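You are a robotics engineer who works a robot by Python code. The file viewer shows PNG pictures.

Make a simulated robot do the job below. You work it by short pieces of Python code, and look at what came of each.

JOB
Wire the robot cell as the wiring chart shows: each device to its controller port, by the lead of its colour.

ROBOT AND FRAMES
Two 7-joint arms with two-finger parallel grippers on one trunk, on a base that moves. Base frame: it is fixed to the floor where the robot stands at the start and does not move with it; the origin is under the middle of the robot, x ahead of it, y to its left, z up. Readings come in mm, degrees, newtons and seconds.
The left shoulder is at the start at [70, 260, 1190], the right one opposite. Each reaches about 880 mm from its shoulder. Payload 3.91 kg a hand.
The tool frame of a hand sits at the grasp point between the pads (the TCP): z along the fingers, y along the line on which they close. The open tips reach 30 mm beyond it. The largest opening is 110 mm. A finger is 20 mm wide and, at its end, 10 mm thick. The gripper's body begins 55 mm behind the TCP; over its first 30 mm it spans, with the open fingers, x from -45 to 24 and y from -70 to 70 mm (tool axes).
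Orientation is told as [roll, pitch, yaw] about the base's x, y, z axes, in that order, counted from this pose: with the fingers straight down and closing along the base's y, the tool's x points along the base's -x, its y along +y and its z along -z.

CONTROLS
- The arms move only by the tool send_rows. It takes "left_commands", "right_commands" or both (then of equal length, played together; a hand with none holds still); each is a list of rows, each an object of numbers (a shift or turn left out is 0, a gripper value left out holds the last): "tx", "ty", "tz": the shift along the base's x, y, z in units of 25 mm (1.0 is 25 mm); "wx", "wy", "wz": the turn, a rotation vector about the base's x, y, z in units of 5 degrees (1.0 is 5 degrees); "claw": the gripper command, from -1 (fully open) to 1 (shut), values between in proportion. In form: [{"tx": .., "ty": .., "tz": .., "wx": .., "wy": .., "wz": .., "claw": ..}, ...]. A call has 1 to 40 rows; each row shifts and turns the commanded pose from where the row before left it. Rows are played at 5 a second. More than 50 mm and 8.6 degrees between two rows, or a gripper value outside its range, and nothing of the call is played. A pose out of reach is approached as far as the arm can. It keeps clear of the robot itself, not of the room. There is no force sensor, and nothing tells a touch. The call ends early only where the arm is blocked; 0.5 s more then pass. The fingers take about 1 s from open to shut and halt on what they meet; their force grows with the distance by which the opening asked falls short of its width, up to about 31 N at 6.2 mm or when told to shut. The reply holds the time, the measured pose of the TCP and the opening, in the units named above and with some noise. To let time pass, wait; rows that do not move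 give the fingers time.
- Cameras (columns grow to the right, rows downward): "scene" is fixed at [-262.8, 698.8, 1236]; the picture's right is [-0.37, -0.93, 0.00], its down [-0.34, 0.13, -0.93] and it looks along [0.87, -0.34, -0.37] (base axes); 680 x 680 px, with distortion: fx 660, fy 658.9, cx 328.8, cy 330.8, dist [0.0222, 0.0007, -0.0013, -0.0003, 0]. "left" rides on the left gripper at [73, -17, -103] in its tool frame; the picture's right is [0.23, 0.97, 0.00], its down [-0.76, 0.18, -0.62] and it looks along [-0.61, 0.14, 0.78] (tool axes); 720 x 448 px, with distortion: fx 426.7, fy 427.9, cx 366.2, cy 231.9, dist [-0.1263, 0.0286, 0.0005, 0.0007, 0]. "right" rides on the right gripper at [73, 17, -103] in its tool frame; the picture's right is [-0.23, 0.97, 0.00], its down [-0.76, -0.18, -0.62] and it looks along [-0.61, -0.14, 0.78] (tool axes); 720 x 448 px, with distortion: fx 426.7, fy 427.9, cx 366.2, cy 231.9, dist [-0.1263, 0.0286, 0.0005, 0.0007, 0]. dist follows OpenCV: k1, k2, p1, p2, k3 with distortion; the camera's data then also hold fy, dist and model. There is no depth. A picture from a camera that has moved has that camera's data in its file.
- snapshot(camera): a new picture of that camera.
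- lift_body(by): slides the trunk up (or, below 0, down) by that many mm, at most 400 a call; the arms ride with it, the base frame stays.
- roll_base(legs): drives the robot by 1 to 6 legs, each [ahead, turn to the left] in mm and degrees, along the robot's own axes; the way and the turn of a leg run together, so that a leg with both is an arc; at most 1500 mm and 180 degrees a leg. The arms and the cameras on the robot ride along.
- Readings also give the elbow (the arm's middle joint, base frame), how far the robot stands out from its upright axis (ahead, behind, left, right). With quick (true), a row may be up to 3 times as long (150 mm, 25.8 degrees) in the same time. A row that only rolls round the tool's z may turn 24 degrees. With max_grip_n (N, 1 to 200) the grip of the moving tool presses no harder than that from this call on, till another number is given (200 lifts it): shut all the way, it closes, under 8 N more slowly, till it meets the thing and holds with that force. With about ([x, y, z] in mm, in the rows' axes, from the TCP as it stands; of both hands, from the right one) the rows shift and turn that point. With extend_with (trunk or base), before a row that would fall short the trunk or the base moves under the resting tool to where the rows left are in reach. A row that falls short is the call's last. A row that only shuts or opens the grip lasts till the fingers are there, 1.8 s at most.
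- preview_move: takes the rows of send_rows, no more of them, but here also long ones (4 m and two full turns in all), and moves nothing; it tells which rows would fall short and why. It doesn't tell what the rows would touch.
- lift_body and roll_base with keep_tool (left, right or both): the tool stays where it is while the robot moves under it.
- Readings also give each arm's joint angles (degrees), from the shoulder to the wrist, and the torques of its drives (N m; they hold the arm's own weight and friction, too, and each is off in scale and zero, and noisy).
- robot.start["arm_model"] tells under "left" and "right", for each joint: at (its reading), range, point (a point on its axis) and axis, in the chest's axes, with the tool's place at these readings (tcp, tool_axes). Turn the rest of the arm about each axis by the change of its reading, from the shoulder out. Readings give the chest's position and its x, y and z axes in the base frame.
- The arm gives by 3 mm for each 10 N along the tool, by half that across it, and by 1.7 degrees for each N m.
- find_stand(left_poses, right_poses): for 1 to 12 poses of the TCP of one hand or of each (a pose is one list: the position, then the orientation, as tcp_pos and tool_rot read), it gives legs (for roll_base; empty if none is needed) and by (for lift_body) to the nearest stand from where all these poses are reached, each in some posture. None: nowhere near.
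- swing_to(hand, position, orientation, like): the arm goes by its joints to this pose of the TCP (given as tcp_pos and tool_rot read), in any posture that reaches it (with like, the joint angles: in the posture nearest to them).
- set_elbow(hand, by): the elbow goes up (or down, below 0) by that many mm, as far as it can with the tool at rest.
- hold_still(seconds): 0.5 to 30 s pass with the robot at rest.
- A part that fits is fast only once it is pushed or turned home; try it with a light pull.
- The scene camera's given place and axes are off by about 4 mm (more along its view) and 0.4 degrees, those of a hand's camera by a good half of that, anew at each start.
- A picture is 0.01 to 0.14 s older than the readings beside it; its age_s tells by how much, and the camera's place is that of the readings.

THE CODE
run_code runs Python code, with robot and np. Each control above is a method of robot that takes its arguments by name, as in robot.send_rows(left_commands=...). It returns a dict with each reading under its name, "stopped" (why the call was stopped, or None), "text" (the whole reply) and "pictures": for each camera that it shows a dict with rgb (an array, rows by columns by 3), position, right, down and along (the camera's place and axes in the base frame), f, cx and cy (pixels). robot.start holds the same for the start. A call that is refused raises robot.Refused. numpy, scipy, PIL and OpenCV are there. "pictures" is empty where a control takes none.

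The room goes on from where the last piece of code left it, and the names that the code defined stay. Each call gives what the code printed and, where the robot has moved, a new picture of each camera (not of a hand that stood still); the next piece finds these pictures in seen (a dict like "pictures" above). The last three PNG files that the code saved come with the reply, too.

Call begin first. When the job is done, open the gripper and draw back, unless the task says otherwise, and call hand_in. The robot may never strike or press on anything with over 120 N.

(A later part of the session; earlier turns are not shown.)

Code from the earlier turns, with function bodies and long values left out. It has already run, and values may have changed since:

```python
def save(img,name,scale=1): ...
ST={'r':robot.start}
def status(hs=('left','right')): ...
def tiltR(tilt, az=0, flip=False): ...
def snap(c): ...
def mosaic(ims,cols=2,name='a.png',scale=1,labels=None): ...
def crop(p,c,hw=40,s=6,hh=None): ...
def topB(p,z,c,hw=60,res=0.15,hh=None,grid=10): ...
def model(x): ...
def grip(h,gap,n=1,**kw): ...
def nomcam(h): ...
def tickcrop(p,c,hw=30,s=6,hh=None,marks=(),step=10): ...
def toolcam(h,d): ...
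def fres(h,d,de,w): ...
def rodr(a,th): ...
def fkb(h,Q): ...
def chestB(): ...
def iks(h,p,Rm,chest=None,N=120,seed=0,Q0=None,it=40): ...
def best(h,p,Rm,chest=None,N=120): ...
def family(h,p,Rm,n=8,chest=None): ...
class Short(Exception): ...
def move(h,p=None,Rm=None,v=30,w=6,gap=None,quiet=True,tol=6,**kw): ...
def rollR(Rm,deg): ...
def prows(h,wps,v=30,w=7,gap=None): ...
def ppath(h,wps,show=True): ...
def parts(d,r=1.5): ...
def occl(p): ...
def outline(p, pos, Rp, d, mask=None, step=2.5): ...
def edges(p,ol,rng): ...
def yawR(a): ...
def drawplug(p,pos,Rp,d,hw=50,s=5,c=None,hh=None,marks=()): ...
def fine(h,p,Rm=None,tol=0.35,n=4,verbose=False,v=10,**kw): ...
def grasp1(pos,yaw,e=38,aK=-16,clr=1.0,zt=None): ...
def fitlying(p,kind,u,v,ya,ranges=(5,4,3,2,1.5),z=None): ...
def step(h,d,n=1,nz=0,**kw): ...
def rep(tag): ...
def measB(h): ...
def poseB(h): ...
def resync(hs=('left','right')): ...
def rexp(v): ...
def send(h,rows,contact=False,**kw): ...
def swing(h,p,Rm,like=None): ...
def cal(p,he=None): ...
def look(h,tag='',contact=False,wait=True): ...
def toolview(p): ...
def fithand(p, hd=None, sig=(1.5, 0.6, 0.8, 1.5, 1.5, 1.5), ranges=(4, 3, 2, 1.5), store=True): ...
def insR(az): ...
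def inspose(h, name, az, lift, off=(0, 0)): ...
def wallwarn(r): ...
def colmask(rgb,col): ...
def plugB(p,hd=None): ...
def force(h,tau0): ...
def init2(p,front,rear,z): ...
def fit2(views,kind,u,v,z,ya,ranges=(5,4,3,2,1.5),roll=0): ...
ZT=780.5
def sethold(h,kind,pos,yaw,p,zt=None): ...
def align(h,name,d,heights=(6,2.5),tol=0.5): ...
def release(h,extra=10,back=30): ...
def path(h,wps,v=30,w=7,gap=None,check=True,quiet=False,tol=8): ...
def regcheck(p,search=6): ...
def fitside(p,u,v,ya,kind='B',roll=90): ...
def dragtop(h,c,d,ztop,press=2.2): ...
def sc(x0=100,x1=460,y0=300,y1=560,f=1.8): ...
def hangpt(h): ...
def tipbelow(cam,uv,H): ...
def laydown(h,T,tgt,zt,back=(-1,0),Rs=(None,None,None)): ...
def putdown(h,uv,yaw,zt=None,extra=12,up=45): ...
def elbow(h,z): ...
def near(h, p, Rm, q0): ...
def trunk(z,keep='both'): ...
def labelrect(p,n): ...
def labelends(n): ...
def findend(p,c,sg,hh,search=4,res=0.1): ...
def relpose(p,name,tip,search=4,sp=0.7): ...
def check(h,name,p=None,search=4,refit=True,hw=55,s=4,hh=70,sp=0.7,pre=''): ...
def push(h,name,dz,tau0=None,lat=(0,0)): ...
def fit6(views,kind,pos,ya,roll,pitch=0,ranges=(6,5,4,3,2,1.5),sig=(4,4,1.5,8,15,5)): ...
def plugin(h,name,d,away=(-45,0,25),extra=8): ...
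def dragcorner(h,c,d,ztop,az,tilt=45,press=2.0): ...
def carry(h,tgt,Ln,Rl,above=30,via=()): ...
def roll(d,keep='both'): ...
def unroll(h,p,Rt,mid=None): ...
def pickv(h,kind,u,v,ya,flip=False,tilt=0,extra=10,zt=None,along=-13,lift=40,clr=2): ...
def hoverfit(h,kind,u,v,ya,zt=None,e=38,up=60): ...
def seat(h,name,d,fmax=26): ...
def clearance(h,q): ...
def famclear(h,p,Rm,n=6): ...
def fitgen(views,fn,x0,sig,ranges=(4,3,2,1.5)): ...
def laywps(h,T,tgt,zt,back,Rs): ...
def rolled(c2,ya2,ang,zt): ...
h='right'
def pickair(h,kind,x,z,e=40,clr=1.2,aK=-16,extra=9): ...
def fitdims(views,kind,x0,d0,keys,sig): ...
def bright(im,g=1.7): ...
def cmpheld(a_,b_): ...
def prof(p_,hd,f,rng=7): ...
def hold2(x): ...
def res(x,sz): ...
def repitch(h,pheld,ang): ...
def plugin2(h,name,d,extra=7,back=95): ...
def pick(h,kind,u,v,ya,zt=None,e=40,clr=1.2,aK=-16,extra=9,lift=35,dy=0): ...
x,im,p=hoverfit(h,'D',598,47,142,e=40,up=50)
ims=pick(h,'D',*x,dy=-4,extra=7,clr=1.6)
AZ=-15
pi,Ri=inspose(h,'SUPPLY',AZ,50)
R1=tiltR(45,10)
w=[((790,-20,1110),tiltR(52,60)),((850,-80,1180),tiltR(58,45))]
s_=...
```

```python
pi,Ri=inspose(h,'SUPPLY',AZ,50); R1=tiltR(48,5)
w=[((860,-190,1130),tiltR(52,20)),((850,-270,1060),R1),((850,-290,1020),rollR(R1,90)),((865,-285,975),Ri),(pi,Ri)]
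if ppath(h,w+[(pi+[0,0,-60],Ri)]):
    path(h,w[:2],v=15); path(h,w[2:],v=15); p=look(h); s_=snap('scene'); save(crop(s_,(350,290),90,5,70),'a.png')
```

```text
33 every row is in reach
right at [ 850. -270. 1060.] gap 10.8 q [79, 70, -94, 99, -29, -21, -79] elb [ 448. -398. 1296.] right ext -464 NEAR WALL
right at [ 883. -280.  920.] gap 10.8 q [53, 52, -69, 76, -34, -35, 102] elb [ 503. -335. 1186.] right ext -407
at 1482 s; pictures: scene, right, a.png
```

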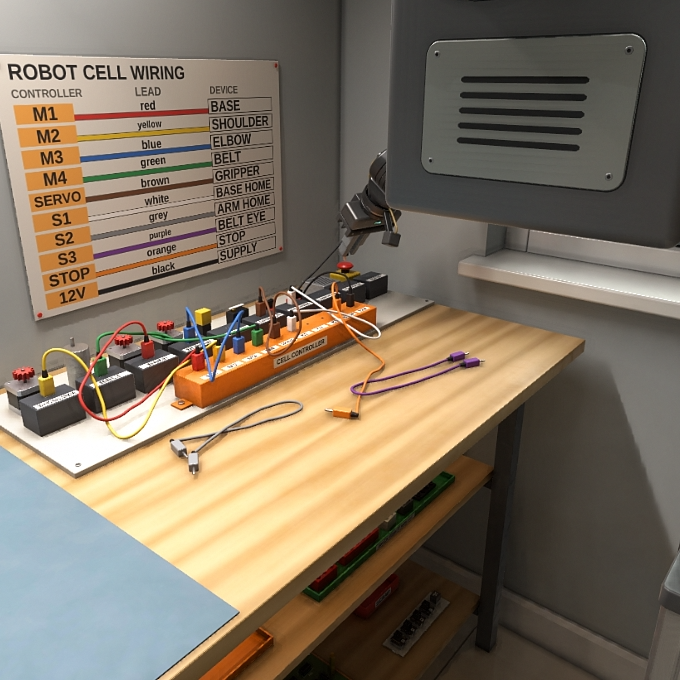

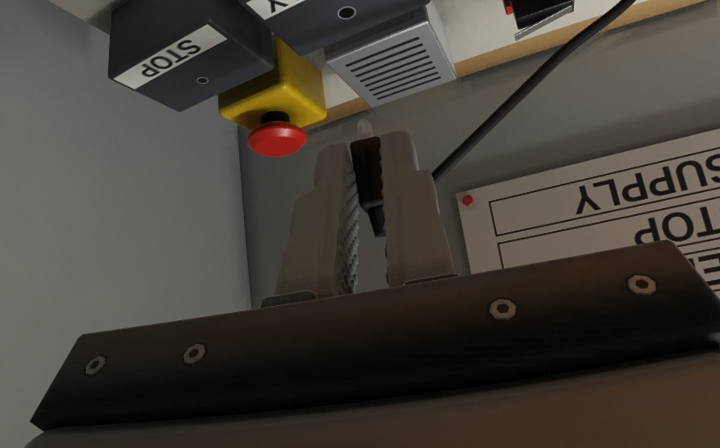

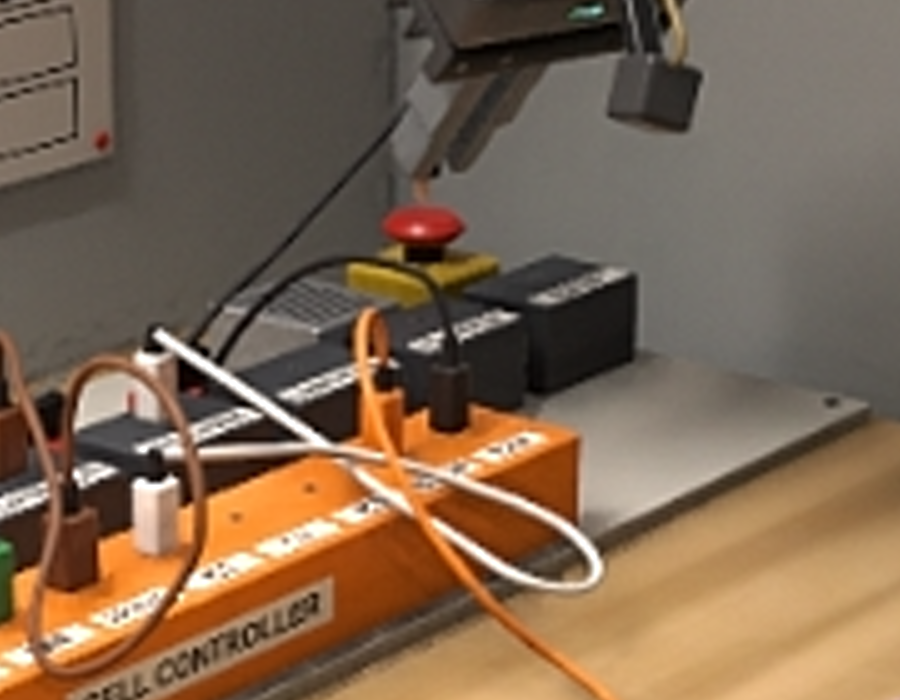

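```python
p13=inspose(h,'SUPPLY',AZ,13)[0]; path(h,[(p13,Ri,7)])
d,ok,im,p=check(h,'SUPPLY'); save(bright(p['rgb'],1.4),'b.png')
if ok and np.hypot(d[0],d[1])<3: a=plugin2(h,'SUPPLY',d)
```

```text
right at [ 883. -280.  883.] gap 10.8 q [51, 50, -70, 72, -29, -33, 99] elb [ 505. -325. 1167.] right ext -397 
SUPPLY id404 TIP [ 0.28 -0.44 13.86] corr [ 0.1 -0.3 -0.3] socks 1* labs 4 rms 0.6 slip [-0.  0.]
SUPPLY id405 TIP [0.21 0.64 6.15] corr [-0.1  0.7  0.3] socks 2* labs 5 rms 0.4 slip [-0. -0.]
SUPPLY id406 TIP [-0.58 -0.24  2.36] corr [-0.1  0.  -0. ] socks 1 labs 5 rms 0.3 slip [-0.1 -0. ]
SUPPLY id407 TIP [0.35 0.42 2.23] corr [0.1 0.3 0.1] socks 1 labs 5 rms 0.3 slip [-0.  -0.1]
SUPPLY id408 TIP [-0.29 -0.16  2.97] corr [0.3 0.5 0.6] socks 1 labs 5 rms 0.2 slip [-0.1 -0.1]
  lag [-0.7  1.2  3.7] F [-4.  2.  6.] SUPPLY id409 TIP [-0.43  0.29 -1.31] corr [ 0.4  0.  -0.8] socks 1 labs 5 rms 0.4 slip [ 0.  -0.1]
  lag [-0.2  1.9  6.6] F [-5.  2.  9.] SUPPLY id410 TIP [-0.51  0.34 -2.95] corr [-0.3 -0.6 -1. ] socks 1 labs 5 rms 0.3 slip [ 0.2 -0.1]
  lag [-0.6  2.8  7.4] F [-5.  2. 11.] SUPPLY id411 TIP [-0.54  0.34 -4.04] corr [-0.  -1.4  0.1] socks 1 labs 5 rms 0.2 slip [ 0.3 -0.1]
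  lag [-0.1  1.7  6.9] F [-6.  2. 11.] SUPPLY id412 TIP [-0.45  0.23 -8.3 ] corr [-0.4 -0.4 -0.7] socks 1 labs 5 rms 0.2 slip [ 0.2 -0.1]
  lag [0.  1.4 7.8] F [-7.  3. 16.] SUPPLY id413 TIP [-0.44  0.26 -8.59] corr [-0.7 -0.   0.3] socks 1 labs 5 rms 0.3 slip [ 0.4 -0.1]
  lag [ 0.3  1.2 -0.6] F [-3.  3.  0.] SUPPLY id414 TIP [-0.49  0.22 -8.54] corr [-0.4 -0.2 -0.1] socks 1 labs 5 rms 0.3 slip [ 0.2 -0.1]
SEATED SUPPLY home -8.59 on pull -8.54
at 1502 s; pictures: scene, right, b.png, a.png
```

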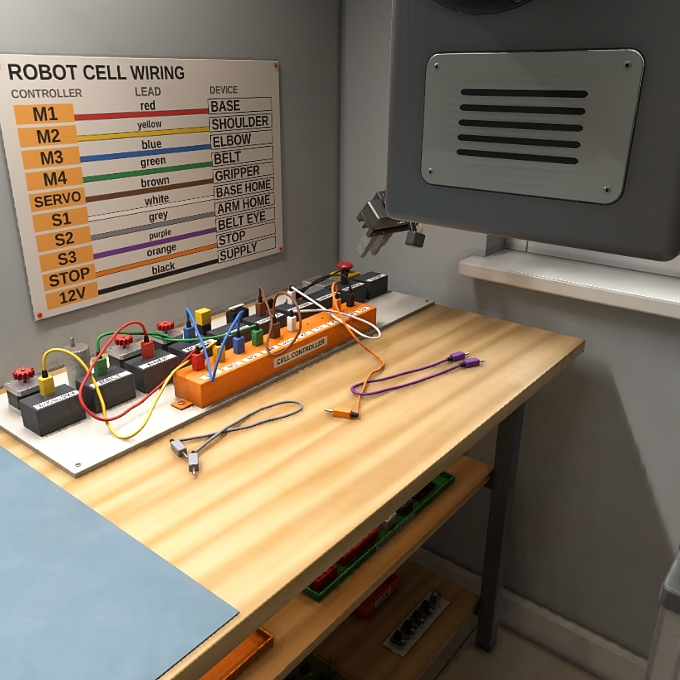

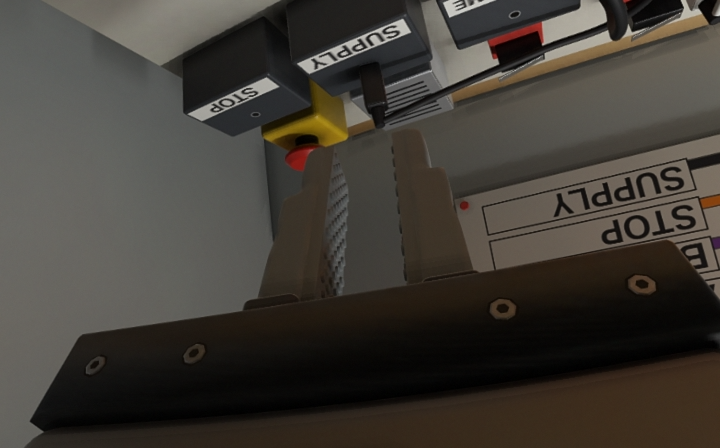

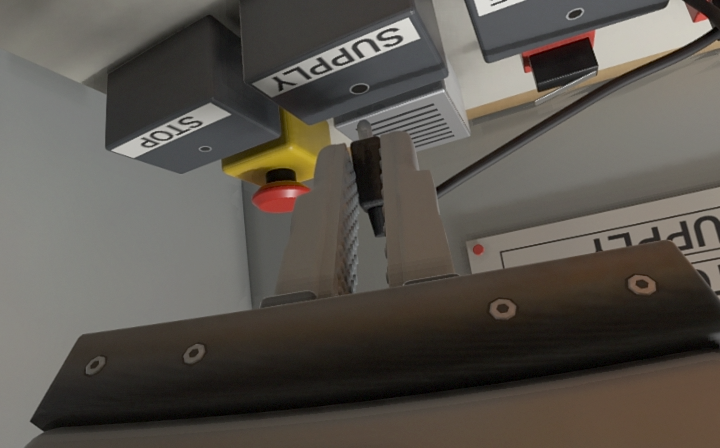

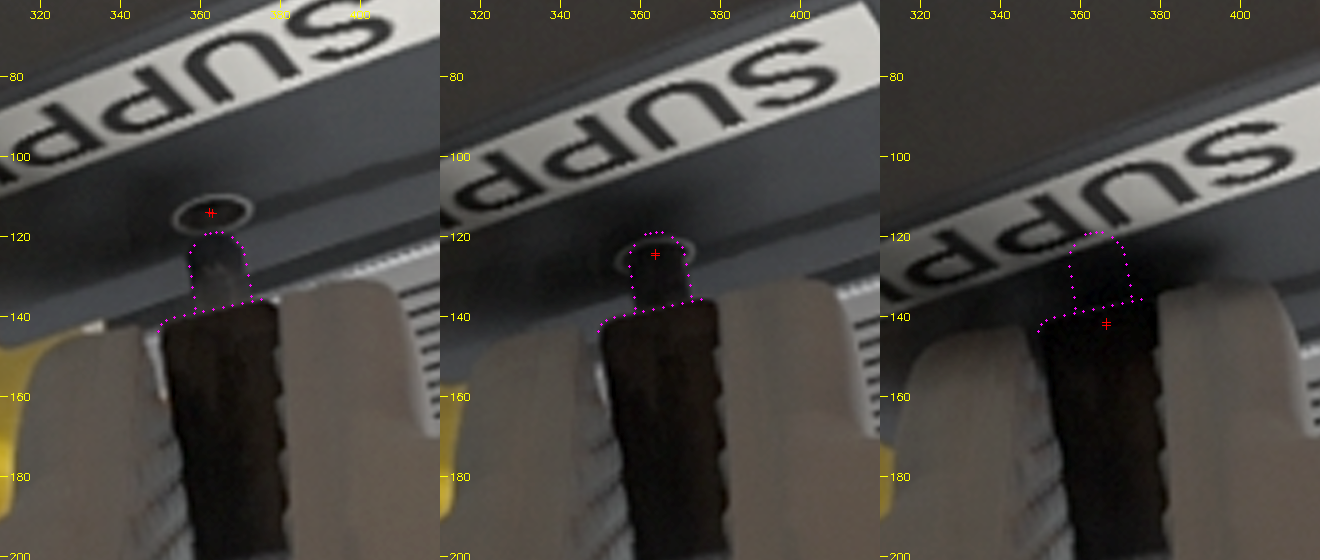

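```python
p0,Rn=poseB(h)
w=[((820,-250,1010),Rn),((810,-220,1010),rollR(tiltR(40,0,True),-90)),((740,-200,970),tiltR(25,0)),((600,-170,890),tiltR(5,-60))]
if ppath(h,w):
    path(h,w,gap=90,v=25)
    p=look(h); pk1=p; save(topB(p,ZT+6,(590,-190),hw=80,res=0.2,hh=60),'a.png')
G,RG=grasp1([560,-205],-100,40); print('right'); famclear('right',G,RG,5); print('left'); famclear('left',G,RG,4)
```

```text
40 every row is in reach
right at [ 600. -171.  890.] gap 89.3 q [68, 57, -99, 119, -73, -28, 29] elb [ 508. -353. 1235.] right ext -423 
right
   [70, 10, -145, 91, -84, -14, 107] 0 elb [ 639. -101. 1170.] {'sill': 220, 'wall': 288, 'wallLow': 303, 'window': 355, 'back': 337}
   [70, 10, -145, 91, -84, -14, 107] 0 elb [ 639. -101. 1170.] {'sill': 220, 'wall': 288, 'wallLow': 303, 'window': 355, 'back': 337}
   [70, 10, -145, 91, -84, -14, 107] 0 elb [ 639. -101. 1170.] {'sill': 220, 'wall': 288, 'wallLow': 303, 'window': 355, 'back': 337}
   [70, 9, -146, 92, -83, -13, 107] 1 elb [ 641.  -98. 1172.] {'sill': 220, 'wall': 291, 'wallLow': 303, 'window': 359, 'back': 336}
   [70, 8, -147, 92, -82, -12, 107] 0 elb [ 642.  -95. 1174.] {'sill': 220, 'wall': 294, 'wallLow': 303, 'window': 362, 'back': 335}
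left
at 1512 s; pictures: scene, right, a.png
```

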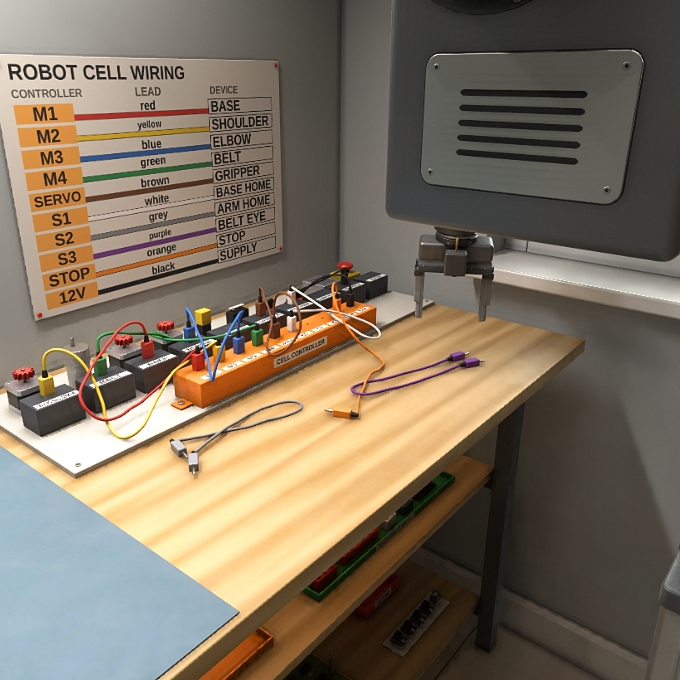

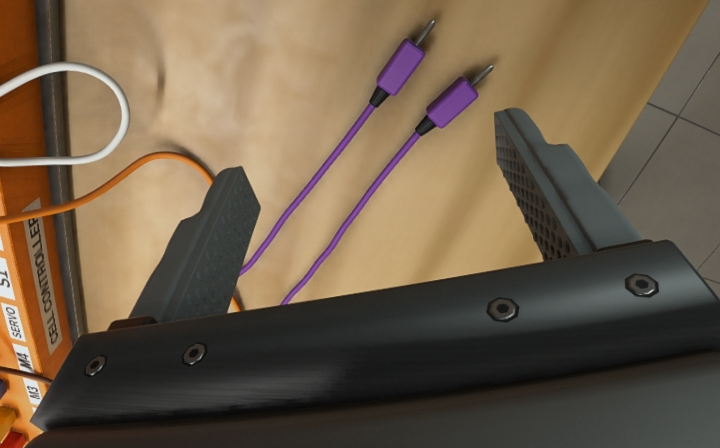

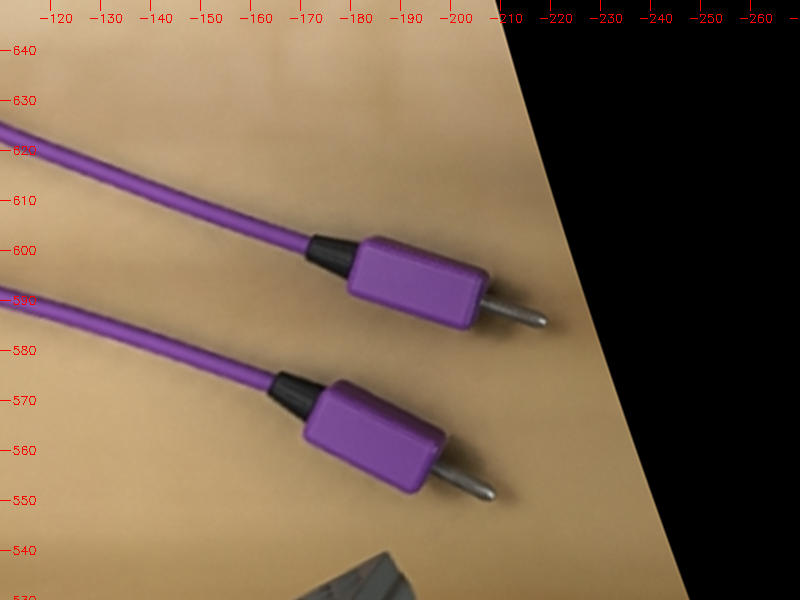

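```python
x,er,im=fitlying(p,'J',557,-196,-117); print(x,er)
wc=[((570,-160,890),tiltR(0,-135,True)),((610,-60,920),tiltR(0,180,True)),((620,70,920),tiltR(0,135,True)),((625,200,870),tiltR(0,100,True))]
c=np.r_[x[:2],0]-13*yawR(x[2])[:,0]; G=np.r_[c[:2],813]; Rm=tiltR(0,x[2],True)
if ppath(h,[((600,-180,880),tiltR(0,0)),(G+[0,0,50],Rm),(G,Rm)]+wc):
    path(h,[((600,-180,880),tiltR(0,0))],gap=40,w=8)
    im0=pickv(h,'J',*x,flip=True,extra=9,clr=2.5,lift=30)
    path(h,wc,v=14,w=6); s_=snap('scene'); save(crop(s_,(380,380),130,3.6,90),'a.png')
```

```text
[ 556.93 -196.41 -117.87] 0.4203690195829949
33 every row is in reach
right at [ 600. -180.  880.] gap 39.6 q [68, 60, -101, 114, -66, -22, -40] elb [ 490. -371. 1240.] right ext -436 
right at [ 563. -185.  835.] gap 30.5 q [64, 61, -108, 114, -56, -27, -106] elb [ 477. -371. 1221.] right ext -443 
  lying [ 557.24 -195.87 -118.07] 0.47
  gap 11.1
right at [625. 200. 870.] gap 10.8 q [76, -2, -112, 94, -70, -16, 86] elb [ 659.  -14. 1223.] right ext -114
at 1530 s; pictures: scene, right, a.png
```

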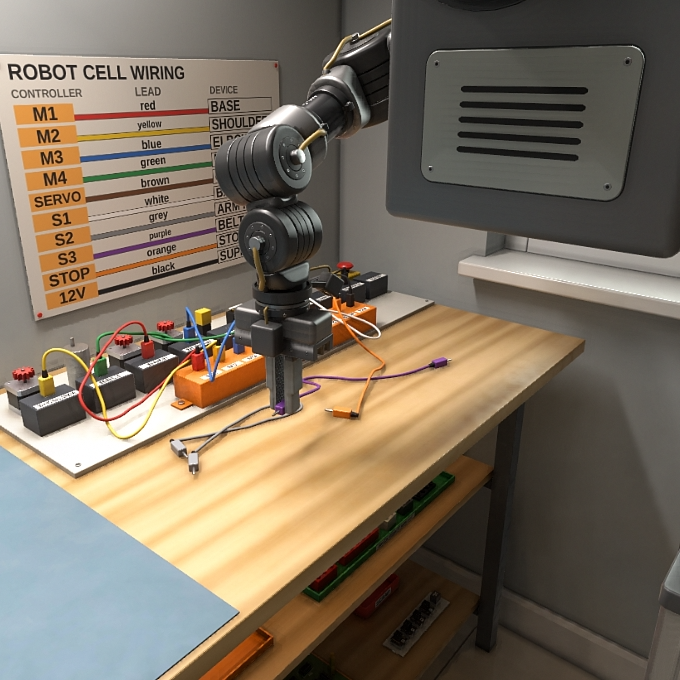

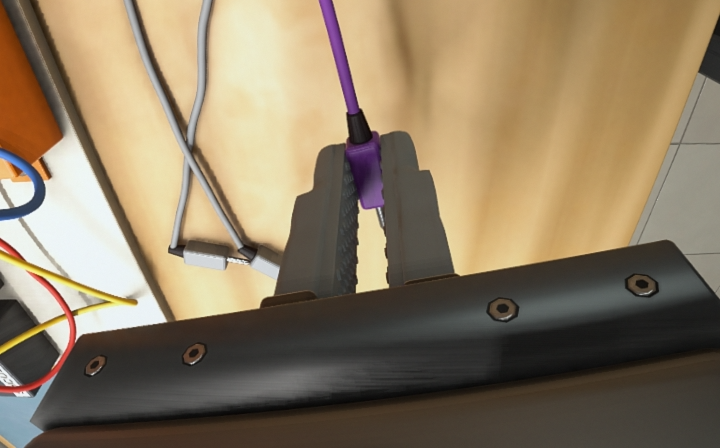

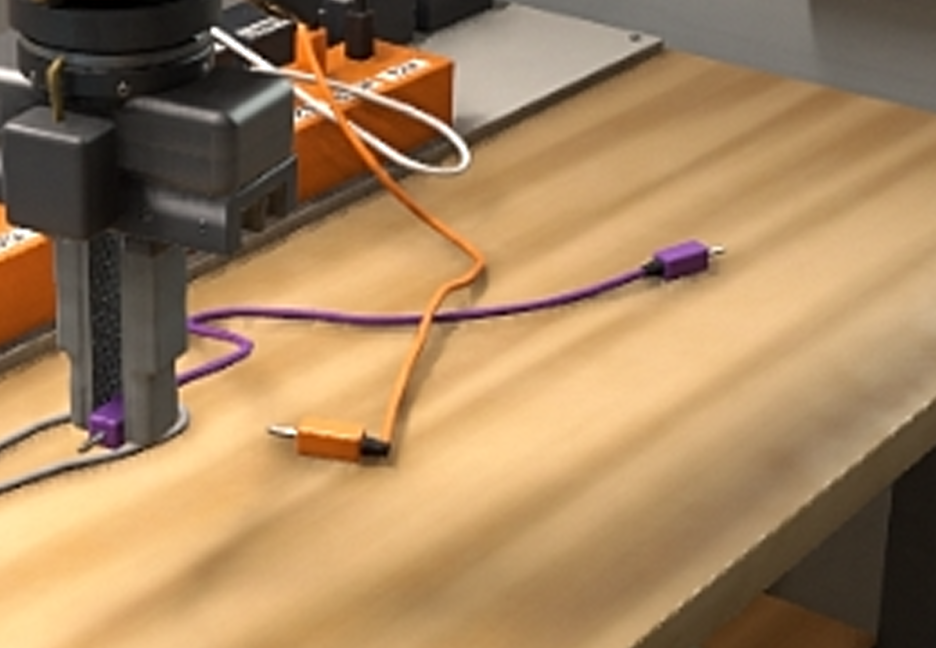

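```python
putdown(h,(622,222),100,up=45,extra=14)
path(h,[((640,150,890),tiltR(5,-40)),((620,70,885),tiltR(25,20))],gap=50); p=look(h); save(topB(p,ZT+6,(630,85),hw=70,res=0.2,hh=55),'a.png')
```

```text
right at [620.  70. 885.] gap 49.8 q [78, 18, -126, 124, -55, -55, -14] elb [ 653. -153. 1235.] right ext -220
at 1539 s; pictures: scene, right, a.png
```

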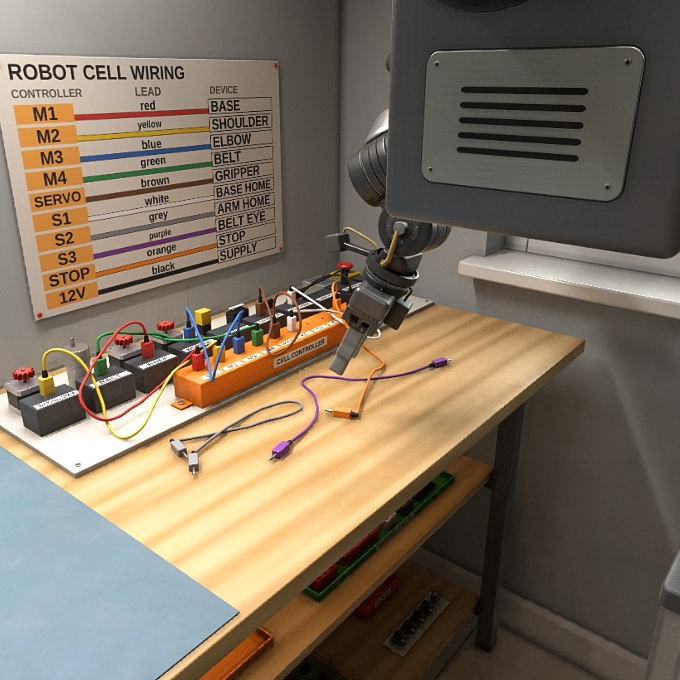

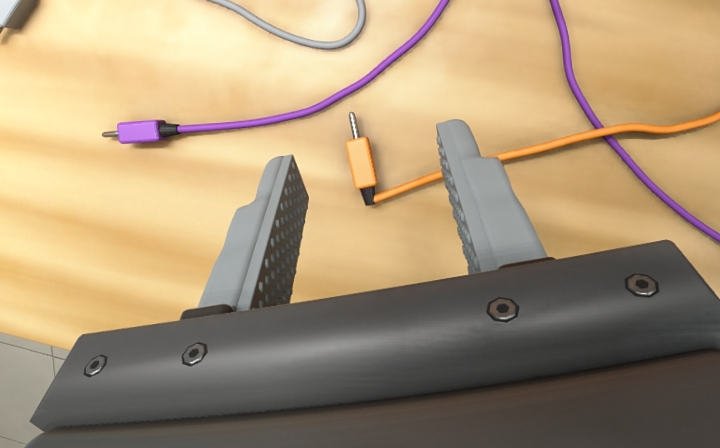

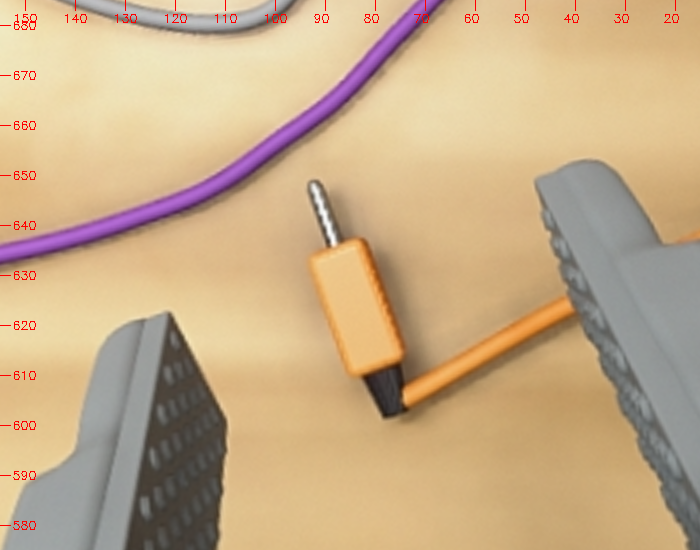

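```python
x,er,im=fitlying(p,'J',635,87,19); print(x,er)
G,RG=grasp1(x[:2],x[2],40); famclear(h,G,RG,5)
if ppath(h,[(G+[0,0,40],RG),(G,RG),(G+[0,0,35],RG)]):
    path(h,[(G+[0,0,40],RG)],gap=30); ims=pick(h,'J',*x); mosaic(ims,2,'a.png')
```

```text
[635.97  88.22  19.18] 0.6931373436557345
   [-12, 22, -46, 112, 24, -41, -171] 0 elb [ 243. -174.  970.] {'sill': 143, 'wall': 447, 'wallLow': 223, 'window': 282, 'back': 448}
   [3, 31, -70, 111, 39, -44, -161] 10 elb [ 319. -222.  987.] {'sill': 106, 'wall': 357, 'wallLow': 182, 'window': 234, 'back': 448}
   [-25, -23, 12, 112, -25, -41, 157] 0 elb [175.  91. 996.] {'sill': 345, 'wall': 464, 'wallLow': 428, 'window': 496, 'back': 448}
   [24, 33, -103, 110, 57, -49, -149] 22 elb [ 423. -236. 1019.] {'sill': 114, 'wall': 266, 'wallLow': 183, 'window': 221, 'back': 448}
   [43, 26, -134, 108, 74, -57, -138] 9 elb [ 516. -200. 1054.] {'sill': 164, 'wall': 233, 'wallLow': 232, 'window': 256, 'back': 448}
8 right hand would fall short: row 3 (row 3: joint 3 at its end (1 is at the shoulder); short by 9.0 mm and 5.0 degrees; another posture of the arm reaches the last pose; with extend_with the robot looks for a place from which the rows are in reach)
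at 1539 s; pictures: scene
```

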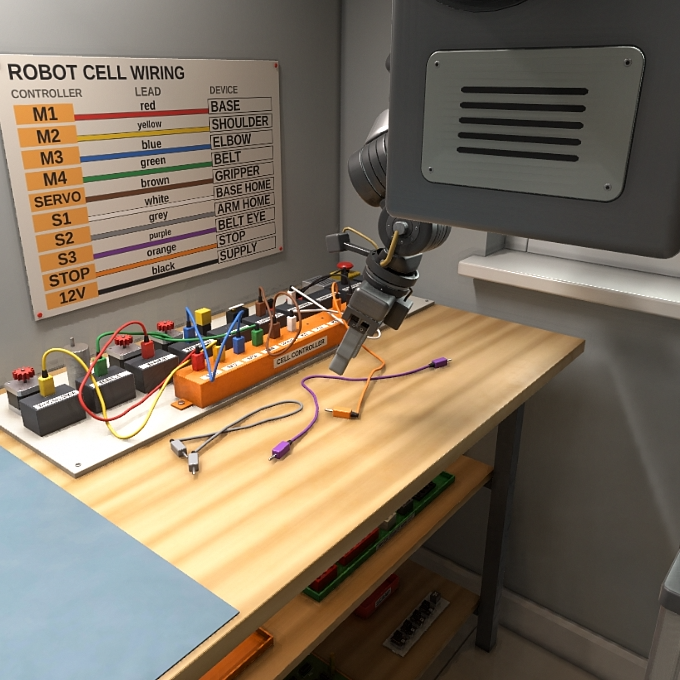

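```python
im0=pickv(h,'J',*x,extra=10,clr=2.5,along=-11,lift=15)
putdown(h,(612,108),72,up=40)
x,im,p=hoverfit(h,'J',612,108,72,e=40,up=45)
ims=pick(h,'J',*x); mosaic([im]+ims,3,'a.png')
```

```text
right at [625.  85. 835.] gap 31.7 q [77, 12, -123, 103, -58, -20, -22] elb [ 658. -114. 1225.] right ext -176 
  lying [636.9   87.81  19.3 ] 0.68
  gap 11.0
10 every row is in reach
right at [602.  77. 853.] gap 44.7 q [56, 46, -117, 113, 2, -14, -131] elb [ 519. -306. 1156.] right ext -384 
[612.8  107.54  71.86] 0.5087278855105798
  lying [612.85 106.86  72.14] 0.42 tool-G [ 0.49 -0.09 21.54]
  lying [612.99 107.53  71.96] 0.33 tool-G [0.53 0.43 8.3 ]
  lying [612.7  107.09  71.86] 0.41 tool-G [ 0.67 -0.4  -0.25]
  held gap 11.0 shift [ 0.17 -0.1  -0.03 -0.02  0.    0.06] 0.32 [ 4.04  0.09 38.91]
  free pitch 0.2 0.29
at 1562 s; pictures: scene, right, a.png
```

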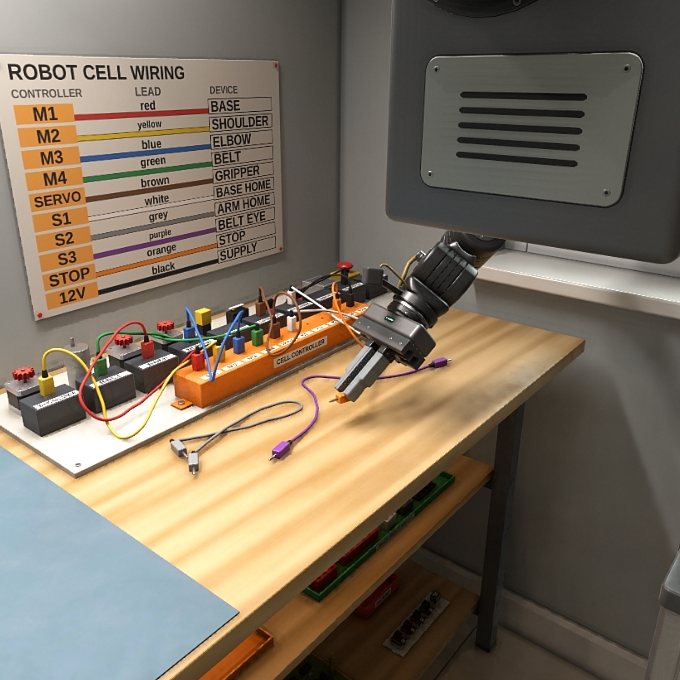

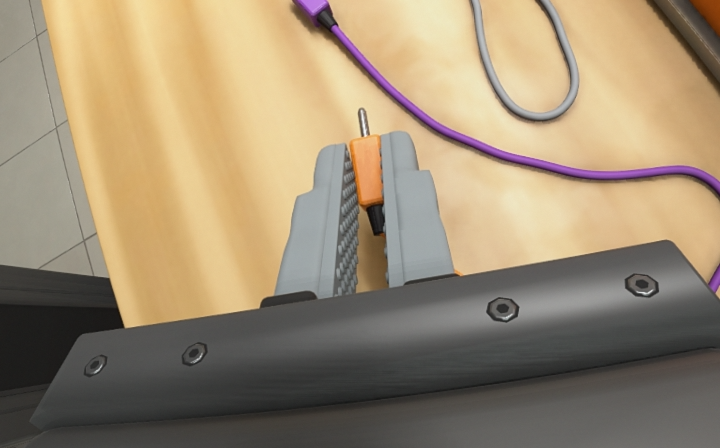

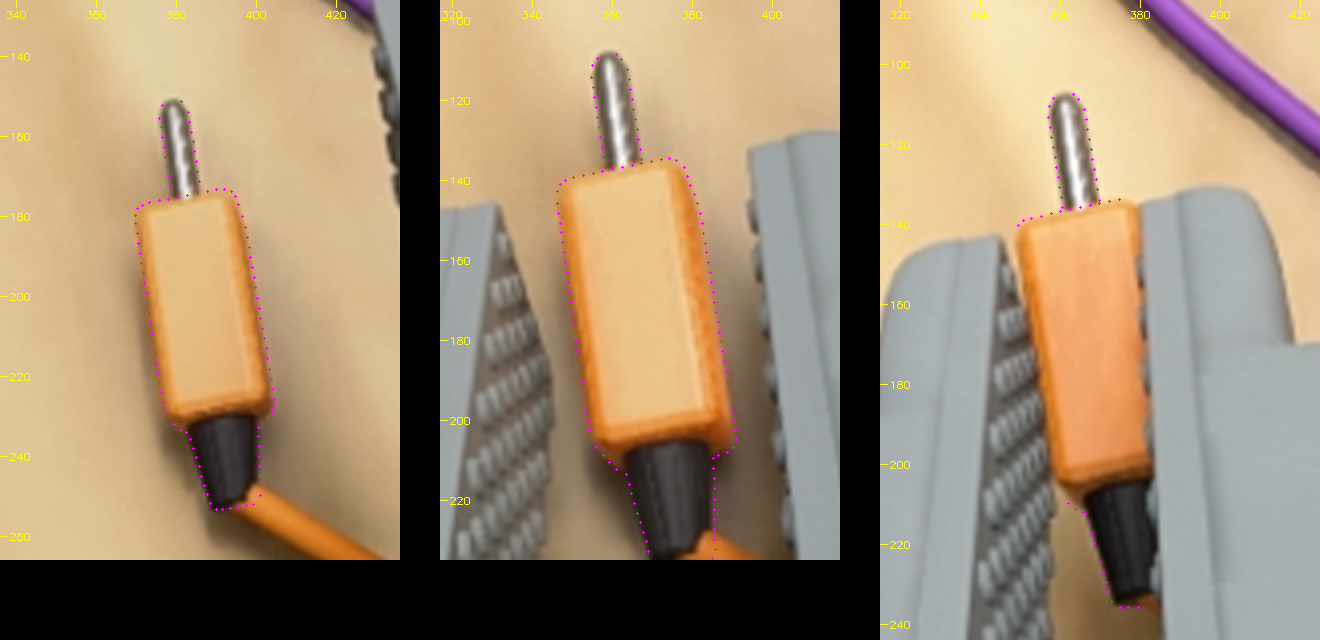

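```python
AZ=-30; pi,Ri=inspose(h,'DSTOP',AZ,50); R1=tiltR(42,-5); Rm_=inspose(h,'DSTOP',-15,50)[1]
w1=[((660,20,930),tiltR(45,65)),((740,-120,980),tiltR(42,30)),((790,-250,990),R1)]
w2=[((810,-270,990),rollR(R1,90)),((840,-300,975),Rm_),(pi+[-10,8,15],Ri),(pi,Ri)]
if ppath(h,w1+w2+[(pi+[0,0,-65],Ri)]):
    path(h,w1,v=15); s1=snap('scene'); path(h,w2,v=15); p=look(h); s_=snap('scene'); mosaic([crop(s1,(370,310),80,4,70),crop(s_,(370,310),80,4,70)],2,'a.png'); print(clearance(h,ST['r'][h+'_joint angles']))
```

```text
39 every row is in reach
right at [ 790. -250.  990.] gap 11.0 q [86, 68, -113, 109, -28, -35, -62] elb [ 457. -393. 1293.] right ext -468 NEAR WALL
right at [ 886. -355.  925.] gap 11.0 q [67, 54, -88, 70, -36, -32, 122] elb [ 520. -344. 1219.] right ext -405 
{'sill': 109, 'wall': 53, 'wallLow': 138, 'window': 113, 'back': 147}
at 1576 s; pictures: scene, right, a.png
```

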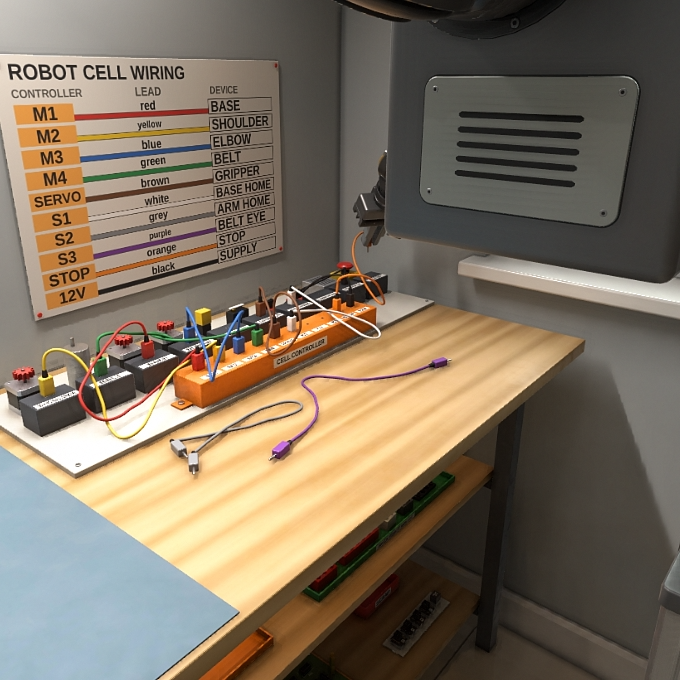

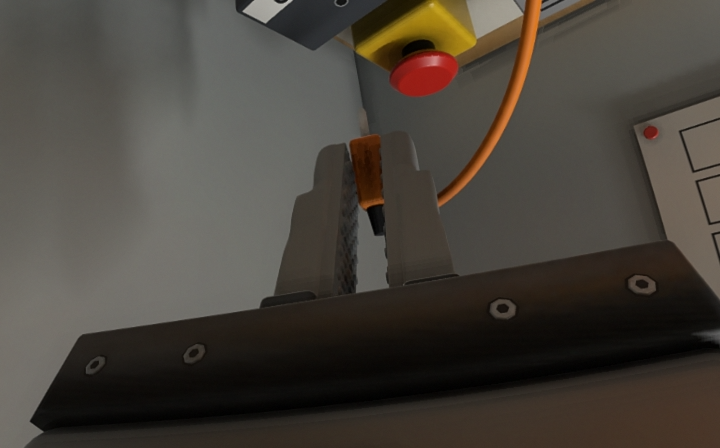

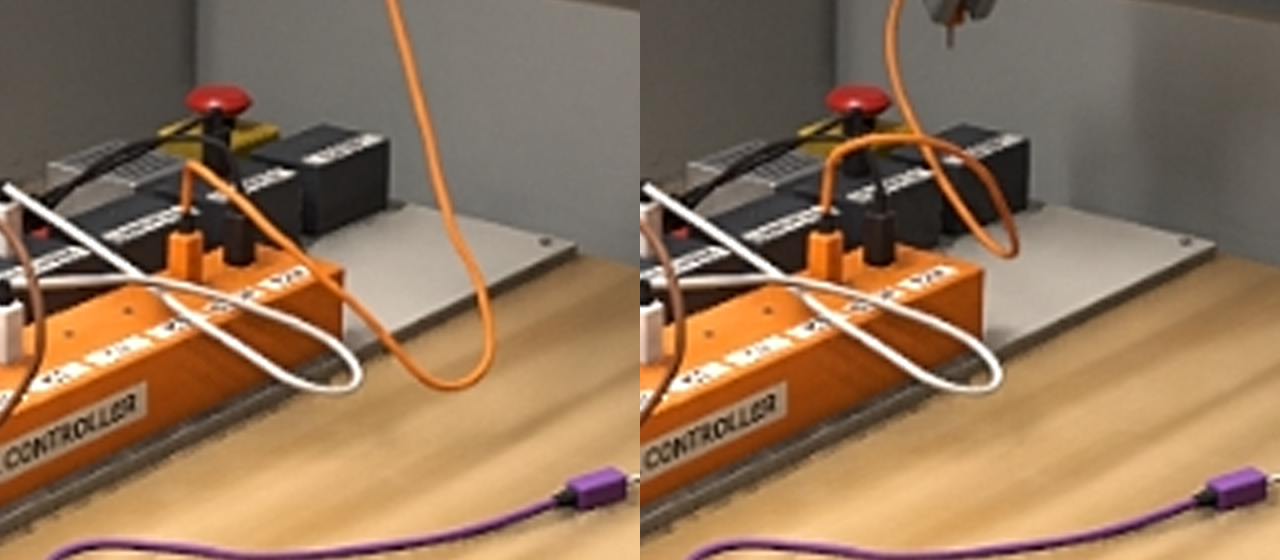

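```python
p13=inspose(h,'DSTOP',AZ,13)[0]; path(h,[(p13,Ri,7)])
d,ok,im,p=check(h,'DSTOP'); save(bright(im,1.5),'a.png'); status()
```

```text
right at [ 885. -355.  888.] gap 11.0 q [64, 51, -91, 65, -30, -29, 121] elb [ 525. -332. 1200.] right ext -393 
DSTOP id428 TIP [-0.71  0.49 12.15] corr [-0.4  0.4 -0.6] socks 1* labs 1 rms 0.6 slip [-0.  -0.1]
left B [ 699.74  600.15 1129.74] z [ 0.64 -0.   -0.77] x [ 0.77 -0.    0.64] gap 99.6 q [116.5, 72.9, -114.0, 140.1, -67.6, -30.6, -27.5] elb [ 433.75  815.19 1365.8 ]
right B [ 885.16 -355.18  888.16] z [ 0.56 -0.32 -0.77] x [-0.66  0.38 -0.64] gap 11.0 q [64.4, 51.3, -90.8, 64.7, -30.4, -29.3, 121.0] elb [ 525.31 -332.02 1200.1 ]
t 1578.4 base [232.15 208.86] 28.8 chest z 1315.4 out [693.0, 284.0, 684.0, 602.0]
at 1578 s; pictures: scene, right, a.png
```

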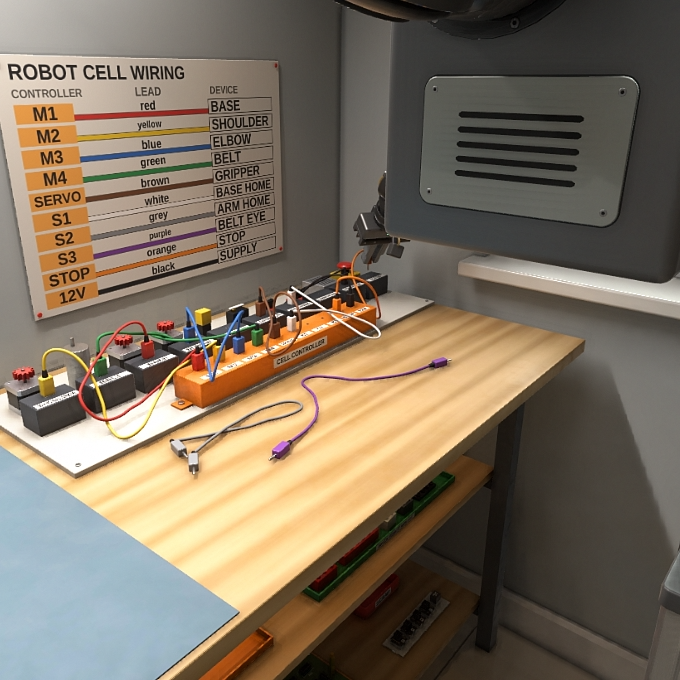

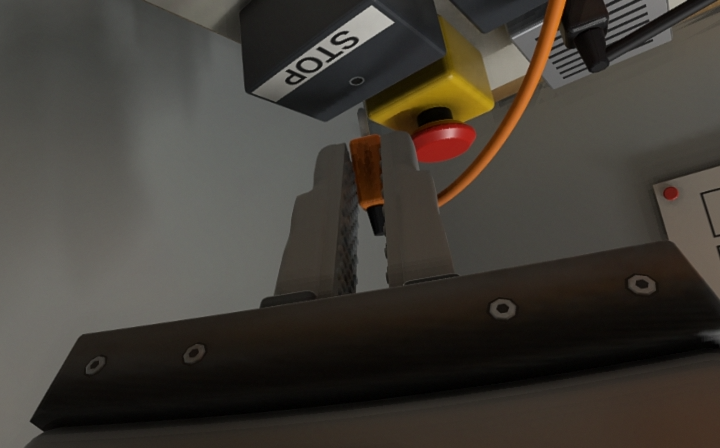

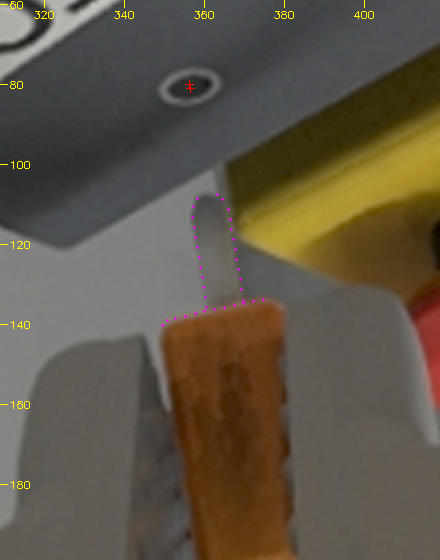

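```python
a=plugin2(h,'DSTOP',d)
```

```text
DSTOP id429 TIP [ 0.65 -0.41  6.71] corr [0.4 0.5 0.1] socks 1* labs 2 rms 0.5 slip [-0.1 -0.1]
DSTOP id430 TIP [ 0.38 -0.17  2.16] corr [0.1 0.5 0.1] socks 0 labs 2 rms 0.2 slip [-0.  -0.1]
  lag [0.3 0.9 1.3] F [-2.  1.  1.] DSTOP id431 TIP [-0.51  0.55 -2.55] corr [-0.3  0.3 -0.8] socks 0 labs 1 rms 0.1 slip [ 0.1 -0.1]
  lag [0.3 1.4 1.4] F [-3.  3.  5.] DSTOP id432 TIP [-0.74  0.67 -6.25] corr [-0.5  0.1 -0.1] socks 0 labs 2 rms 0.3 slip [ 0.1 -0.1]
  lag [-0.3  2.   3.5] F [-3.  2.  7.] DSTOP id433 TIP [-1.29  0.95 -7.18] corr [-0.6 -0.1 -0.2] socks 0 labs 2 rms 0.3 slip [ 0.1 -0.1]
  lag [-0.2  1.5  5.4] F [-2.  1.  8.] DSTOP id434 TIP [-0.91  0.72 -8.28] corr [-0.3  0.2 -0.2] socks 0 labs 2 rms 0.2 slip [ 0.1 -0.1]
  lag [-0.1  2.2  7.8] F [-4.  2. 13.] DSTOP id435 TIP [-1.22  0.96 -9.04] corr [-0.9 -0.1 -0.5] socks 0 labs 2 rms 0.2 slip [ 0.1 -0.1]
  lag [-0.8  1.2  5.7] F [-5.  4. 13.] DSTOP id436 TIP [ -1.04   0.73 -13.39] corr [0.1 0.5 0.4] socks 0 labs 2 rms 0.3 slip [ 0.2 -0. ]
  lag [-0.7  2.3  7.8] F [-6.  4. 15.] DSTOP id437 TIP [ -1.22   0.91 -13.16] corr [-0.3 -0.3 -0.2] socks 0 labs 2 rms 0.1 slip [ 0.2 -0. ]
  lag [ 0.1  1.5 -2.6] F [-1.  3. -5.] DSTOP id438 TIP [ -0.99   0.74 -13.4 ] corr [-0.2 -0.1  0.5] socks 0 labs 2 rms 0.4 slip [ 0.1 -0.1]
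SEATED DSTOP home -13.16 on pull -13.4
at 1597 s; pictures: scene, right, a.png
```

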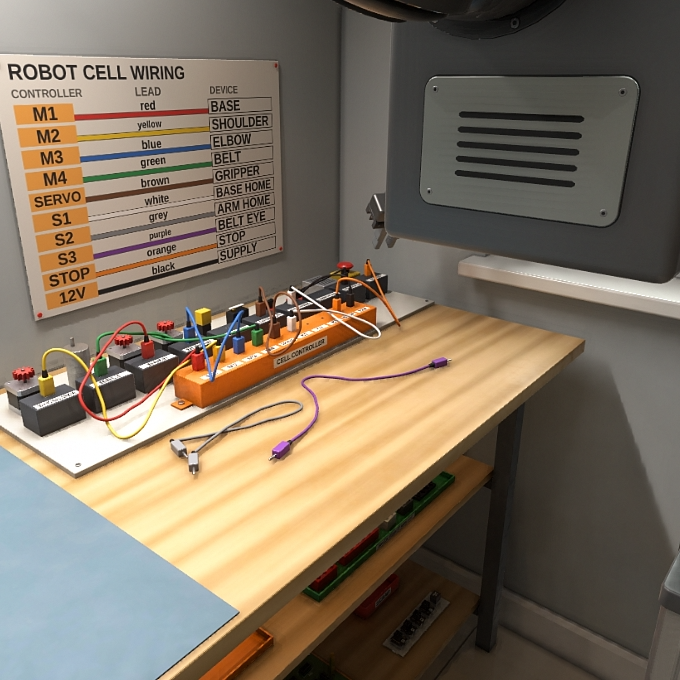

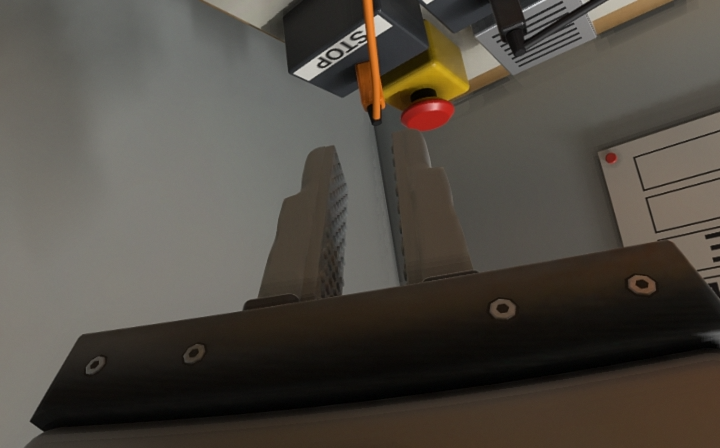

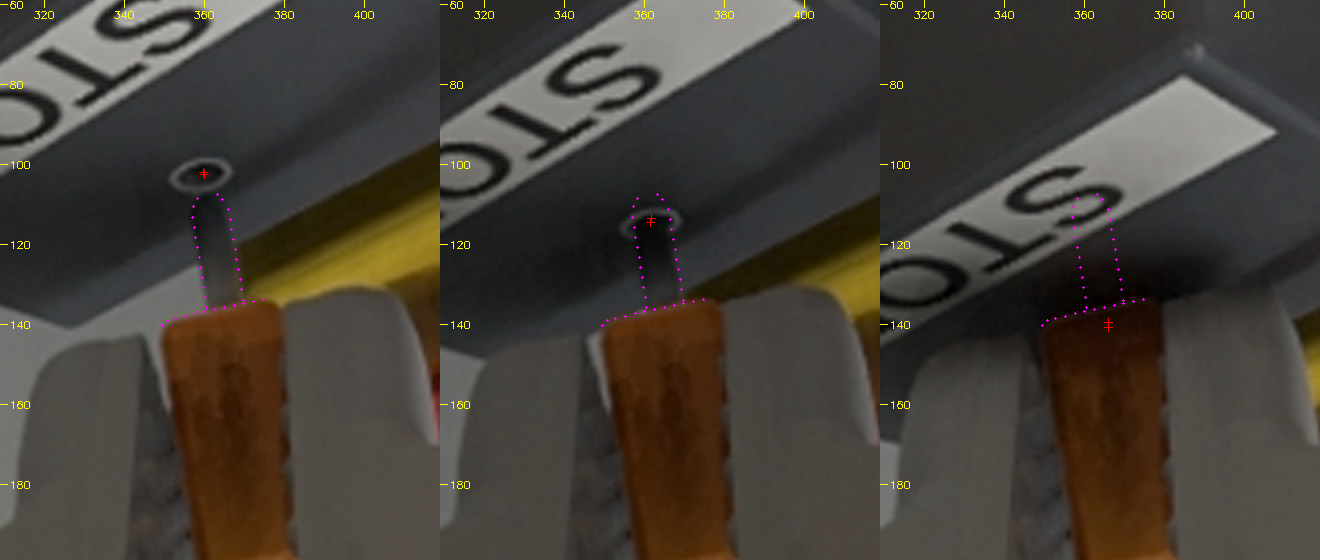

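```python
p0,Rn=poseB(h)
w=[((810,-260,1010),tiltR(42,-10,True)),((810,-170,1020),rollR(tiltR(42,10,True),-90)),((750,-40,1000),tiltR(35,50)),((660,120,930),tiltR(42,90))]
path(h,w,gap=45,v=25)
x,im,p=hoverfit(h,'J',622,222,100,e=40,up=50); mosaic([im,topB(p,ZT+6,(622,210),hw=60,res=0.2,hh=55)],2,'a.png')
```

```text
right at [660. 120. 930.] gap 44.8 q [75, 38, -109, 112, -28, -4, -118] elb [ 594. -265. 1220.] right ext -334 
6 every row is in reach
right at [628. 190. 859.] gap 44.8 q [63, 27, -110, 97, -20, 5, -132] elb [ 603. -204. 1154.] right ext -273 
[622.94 223.17 100.22] 0.6019921834810583
at 1609 s; pictures: scene, right, a.png
```

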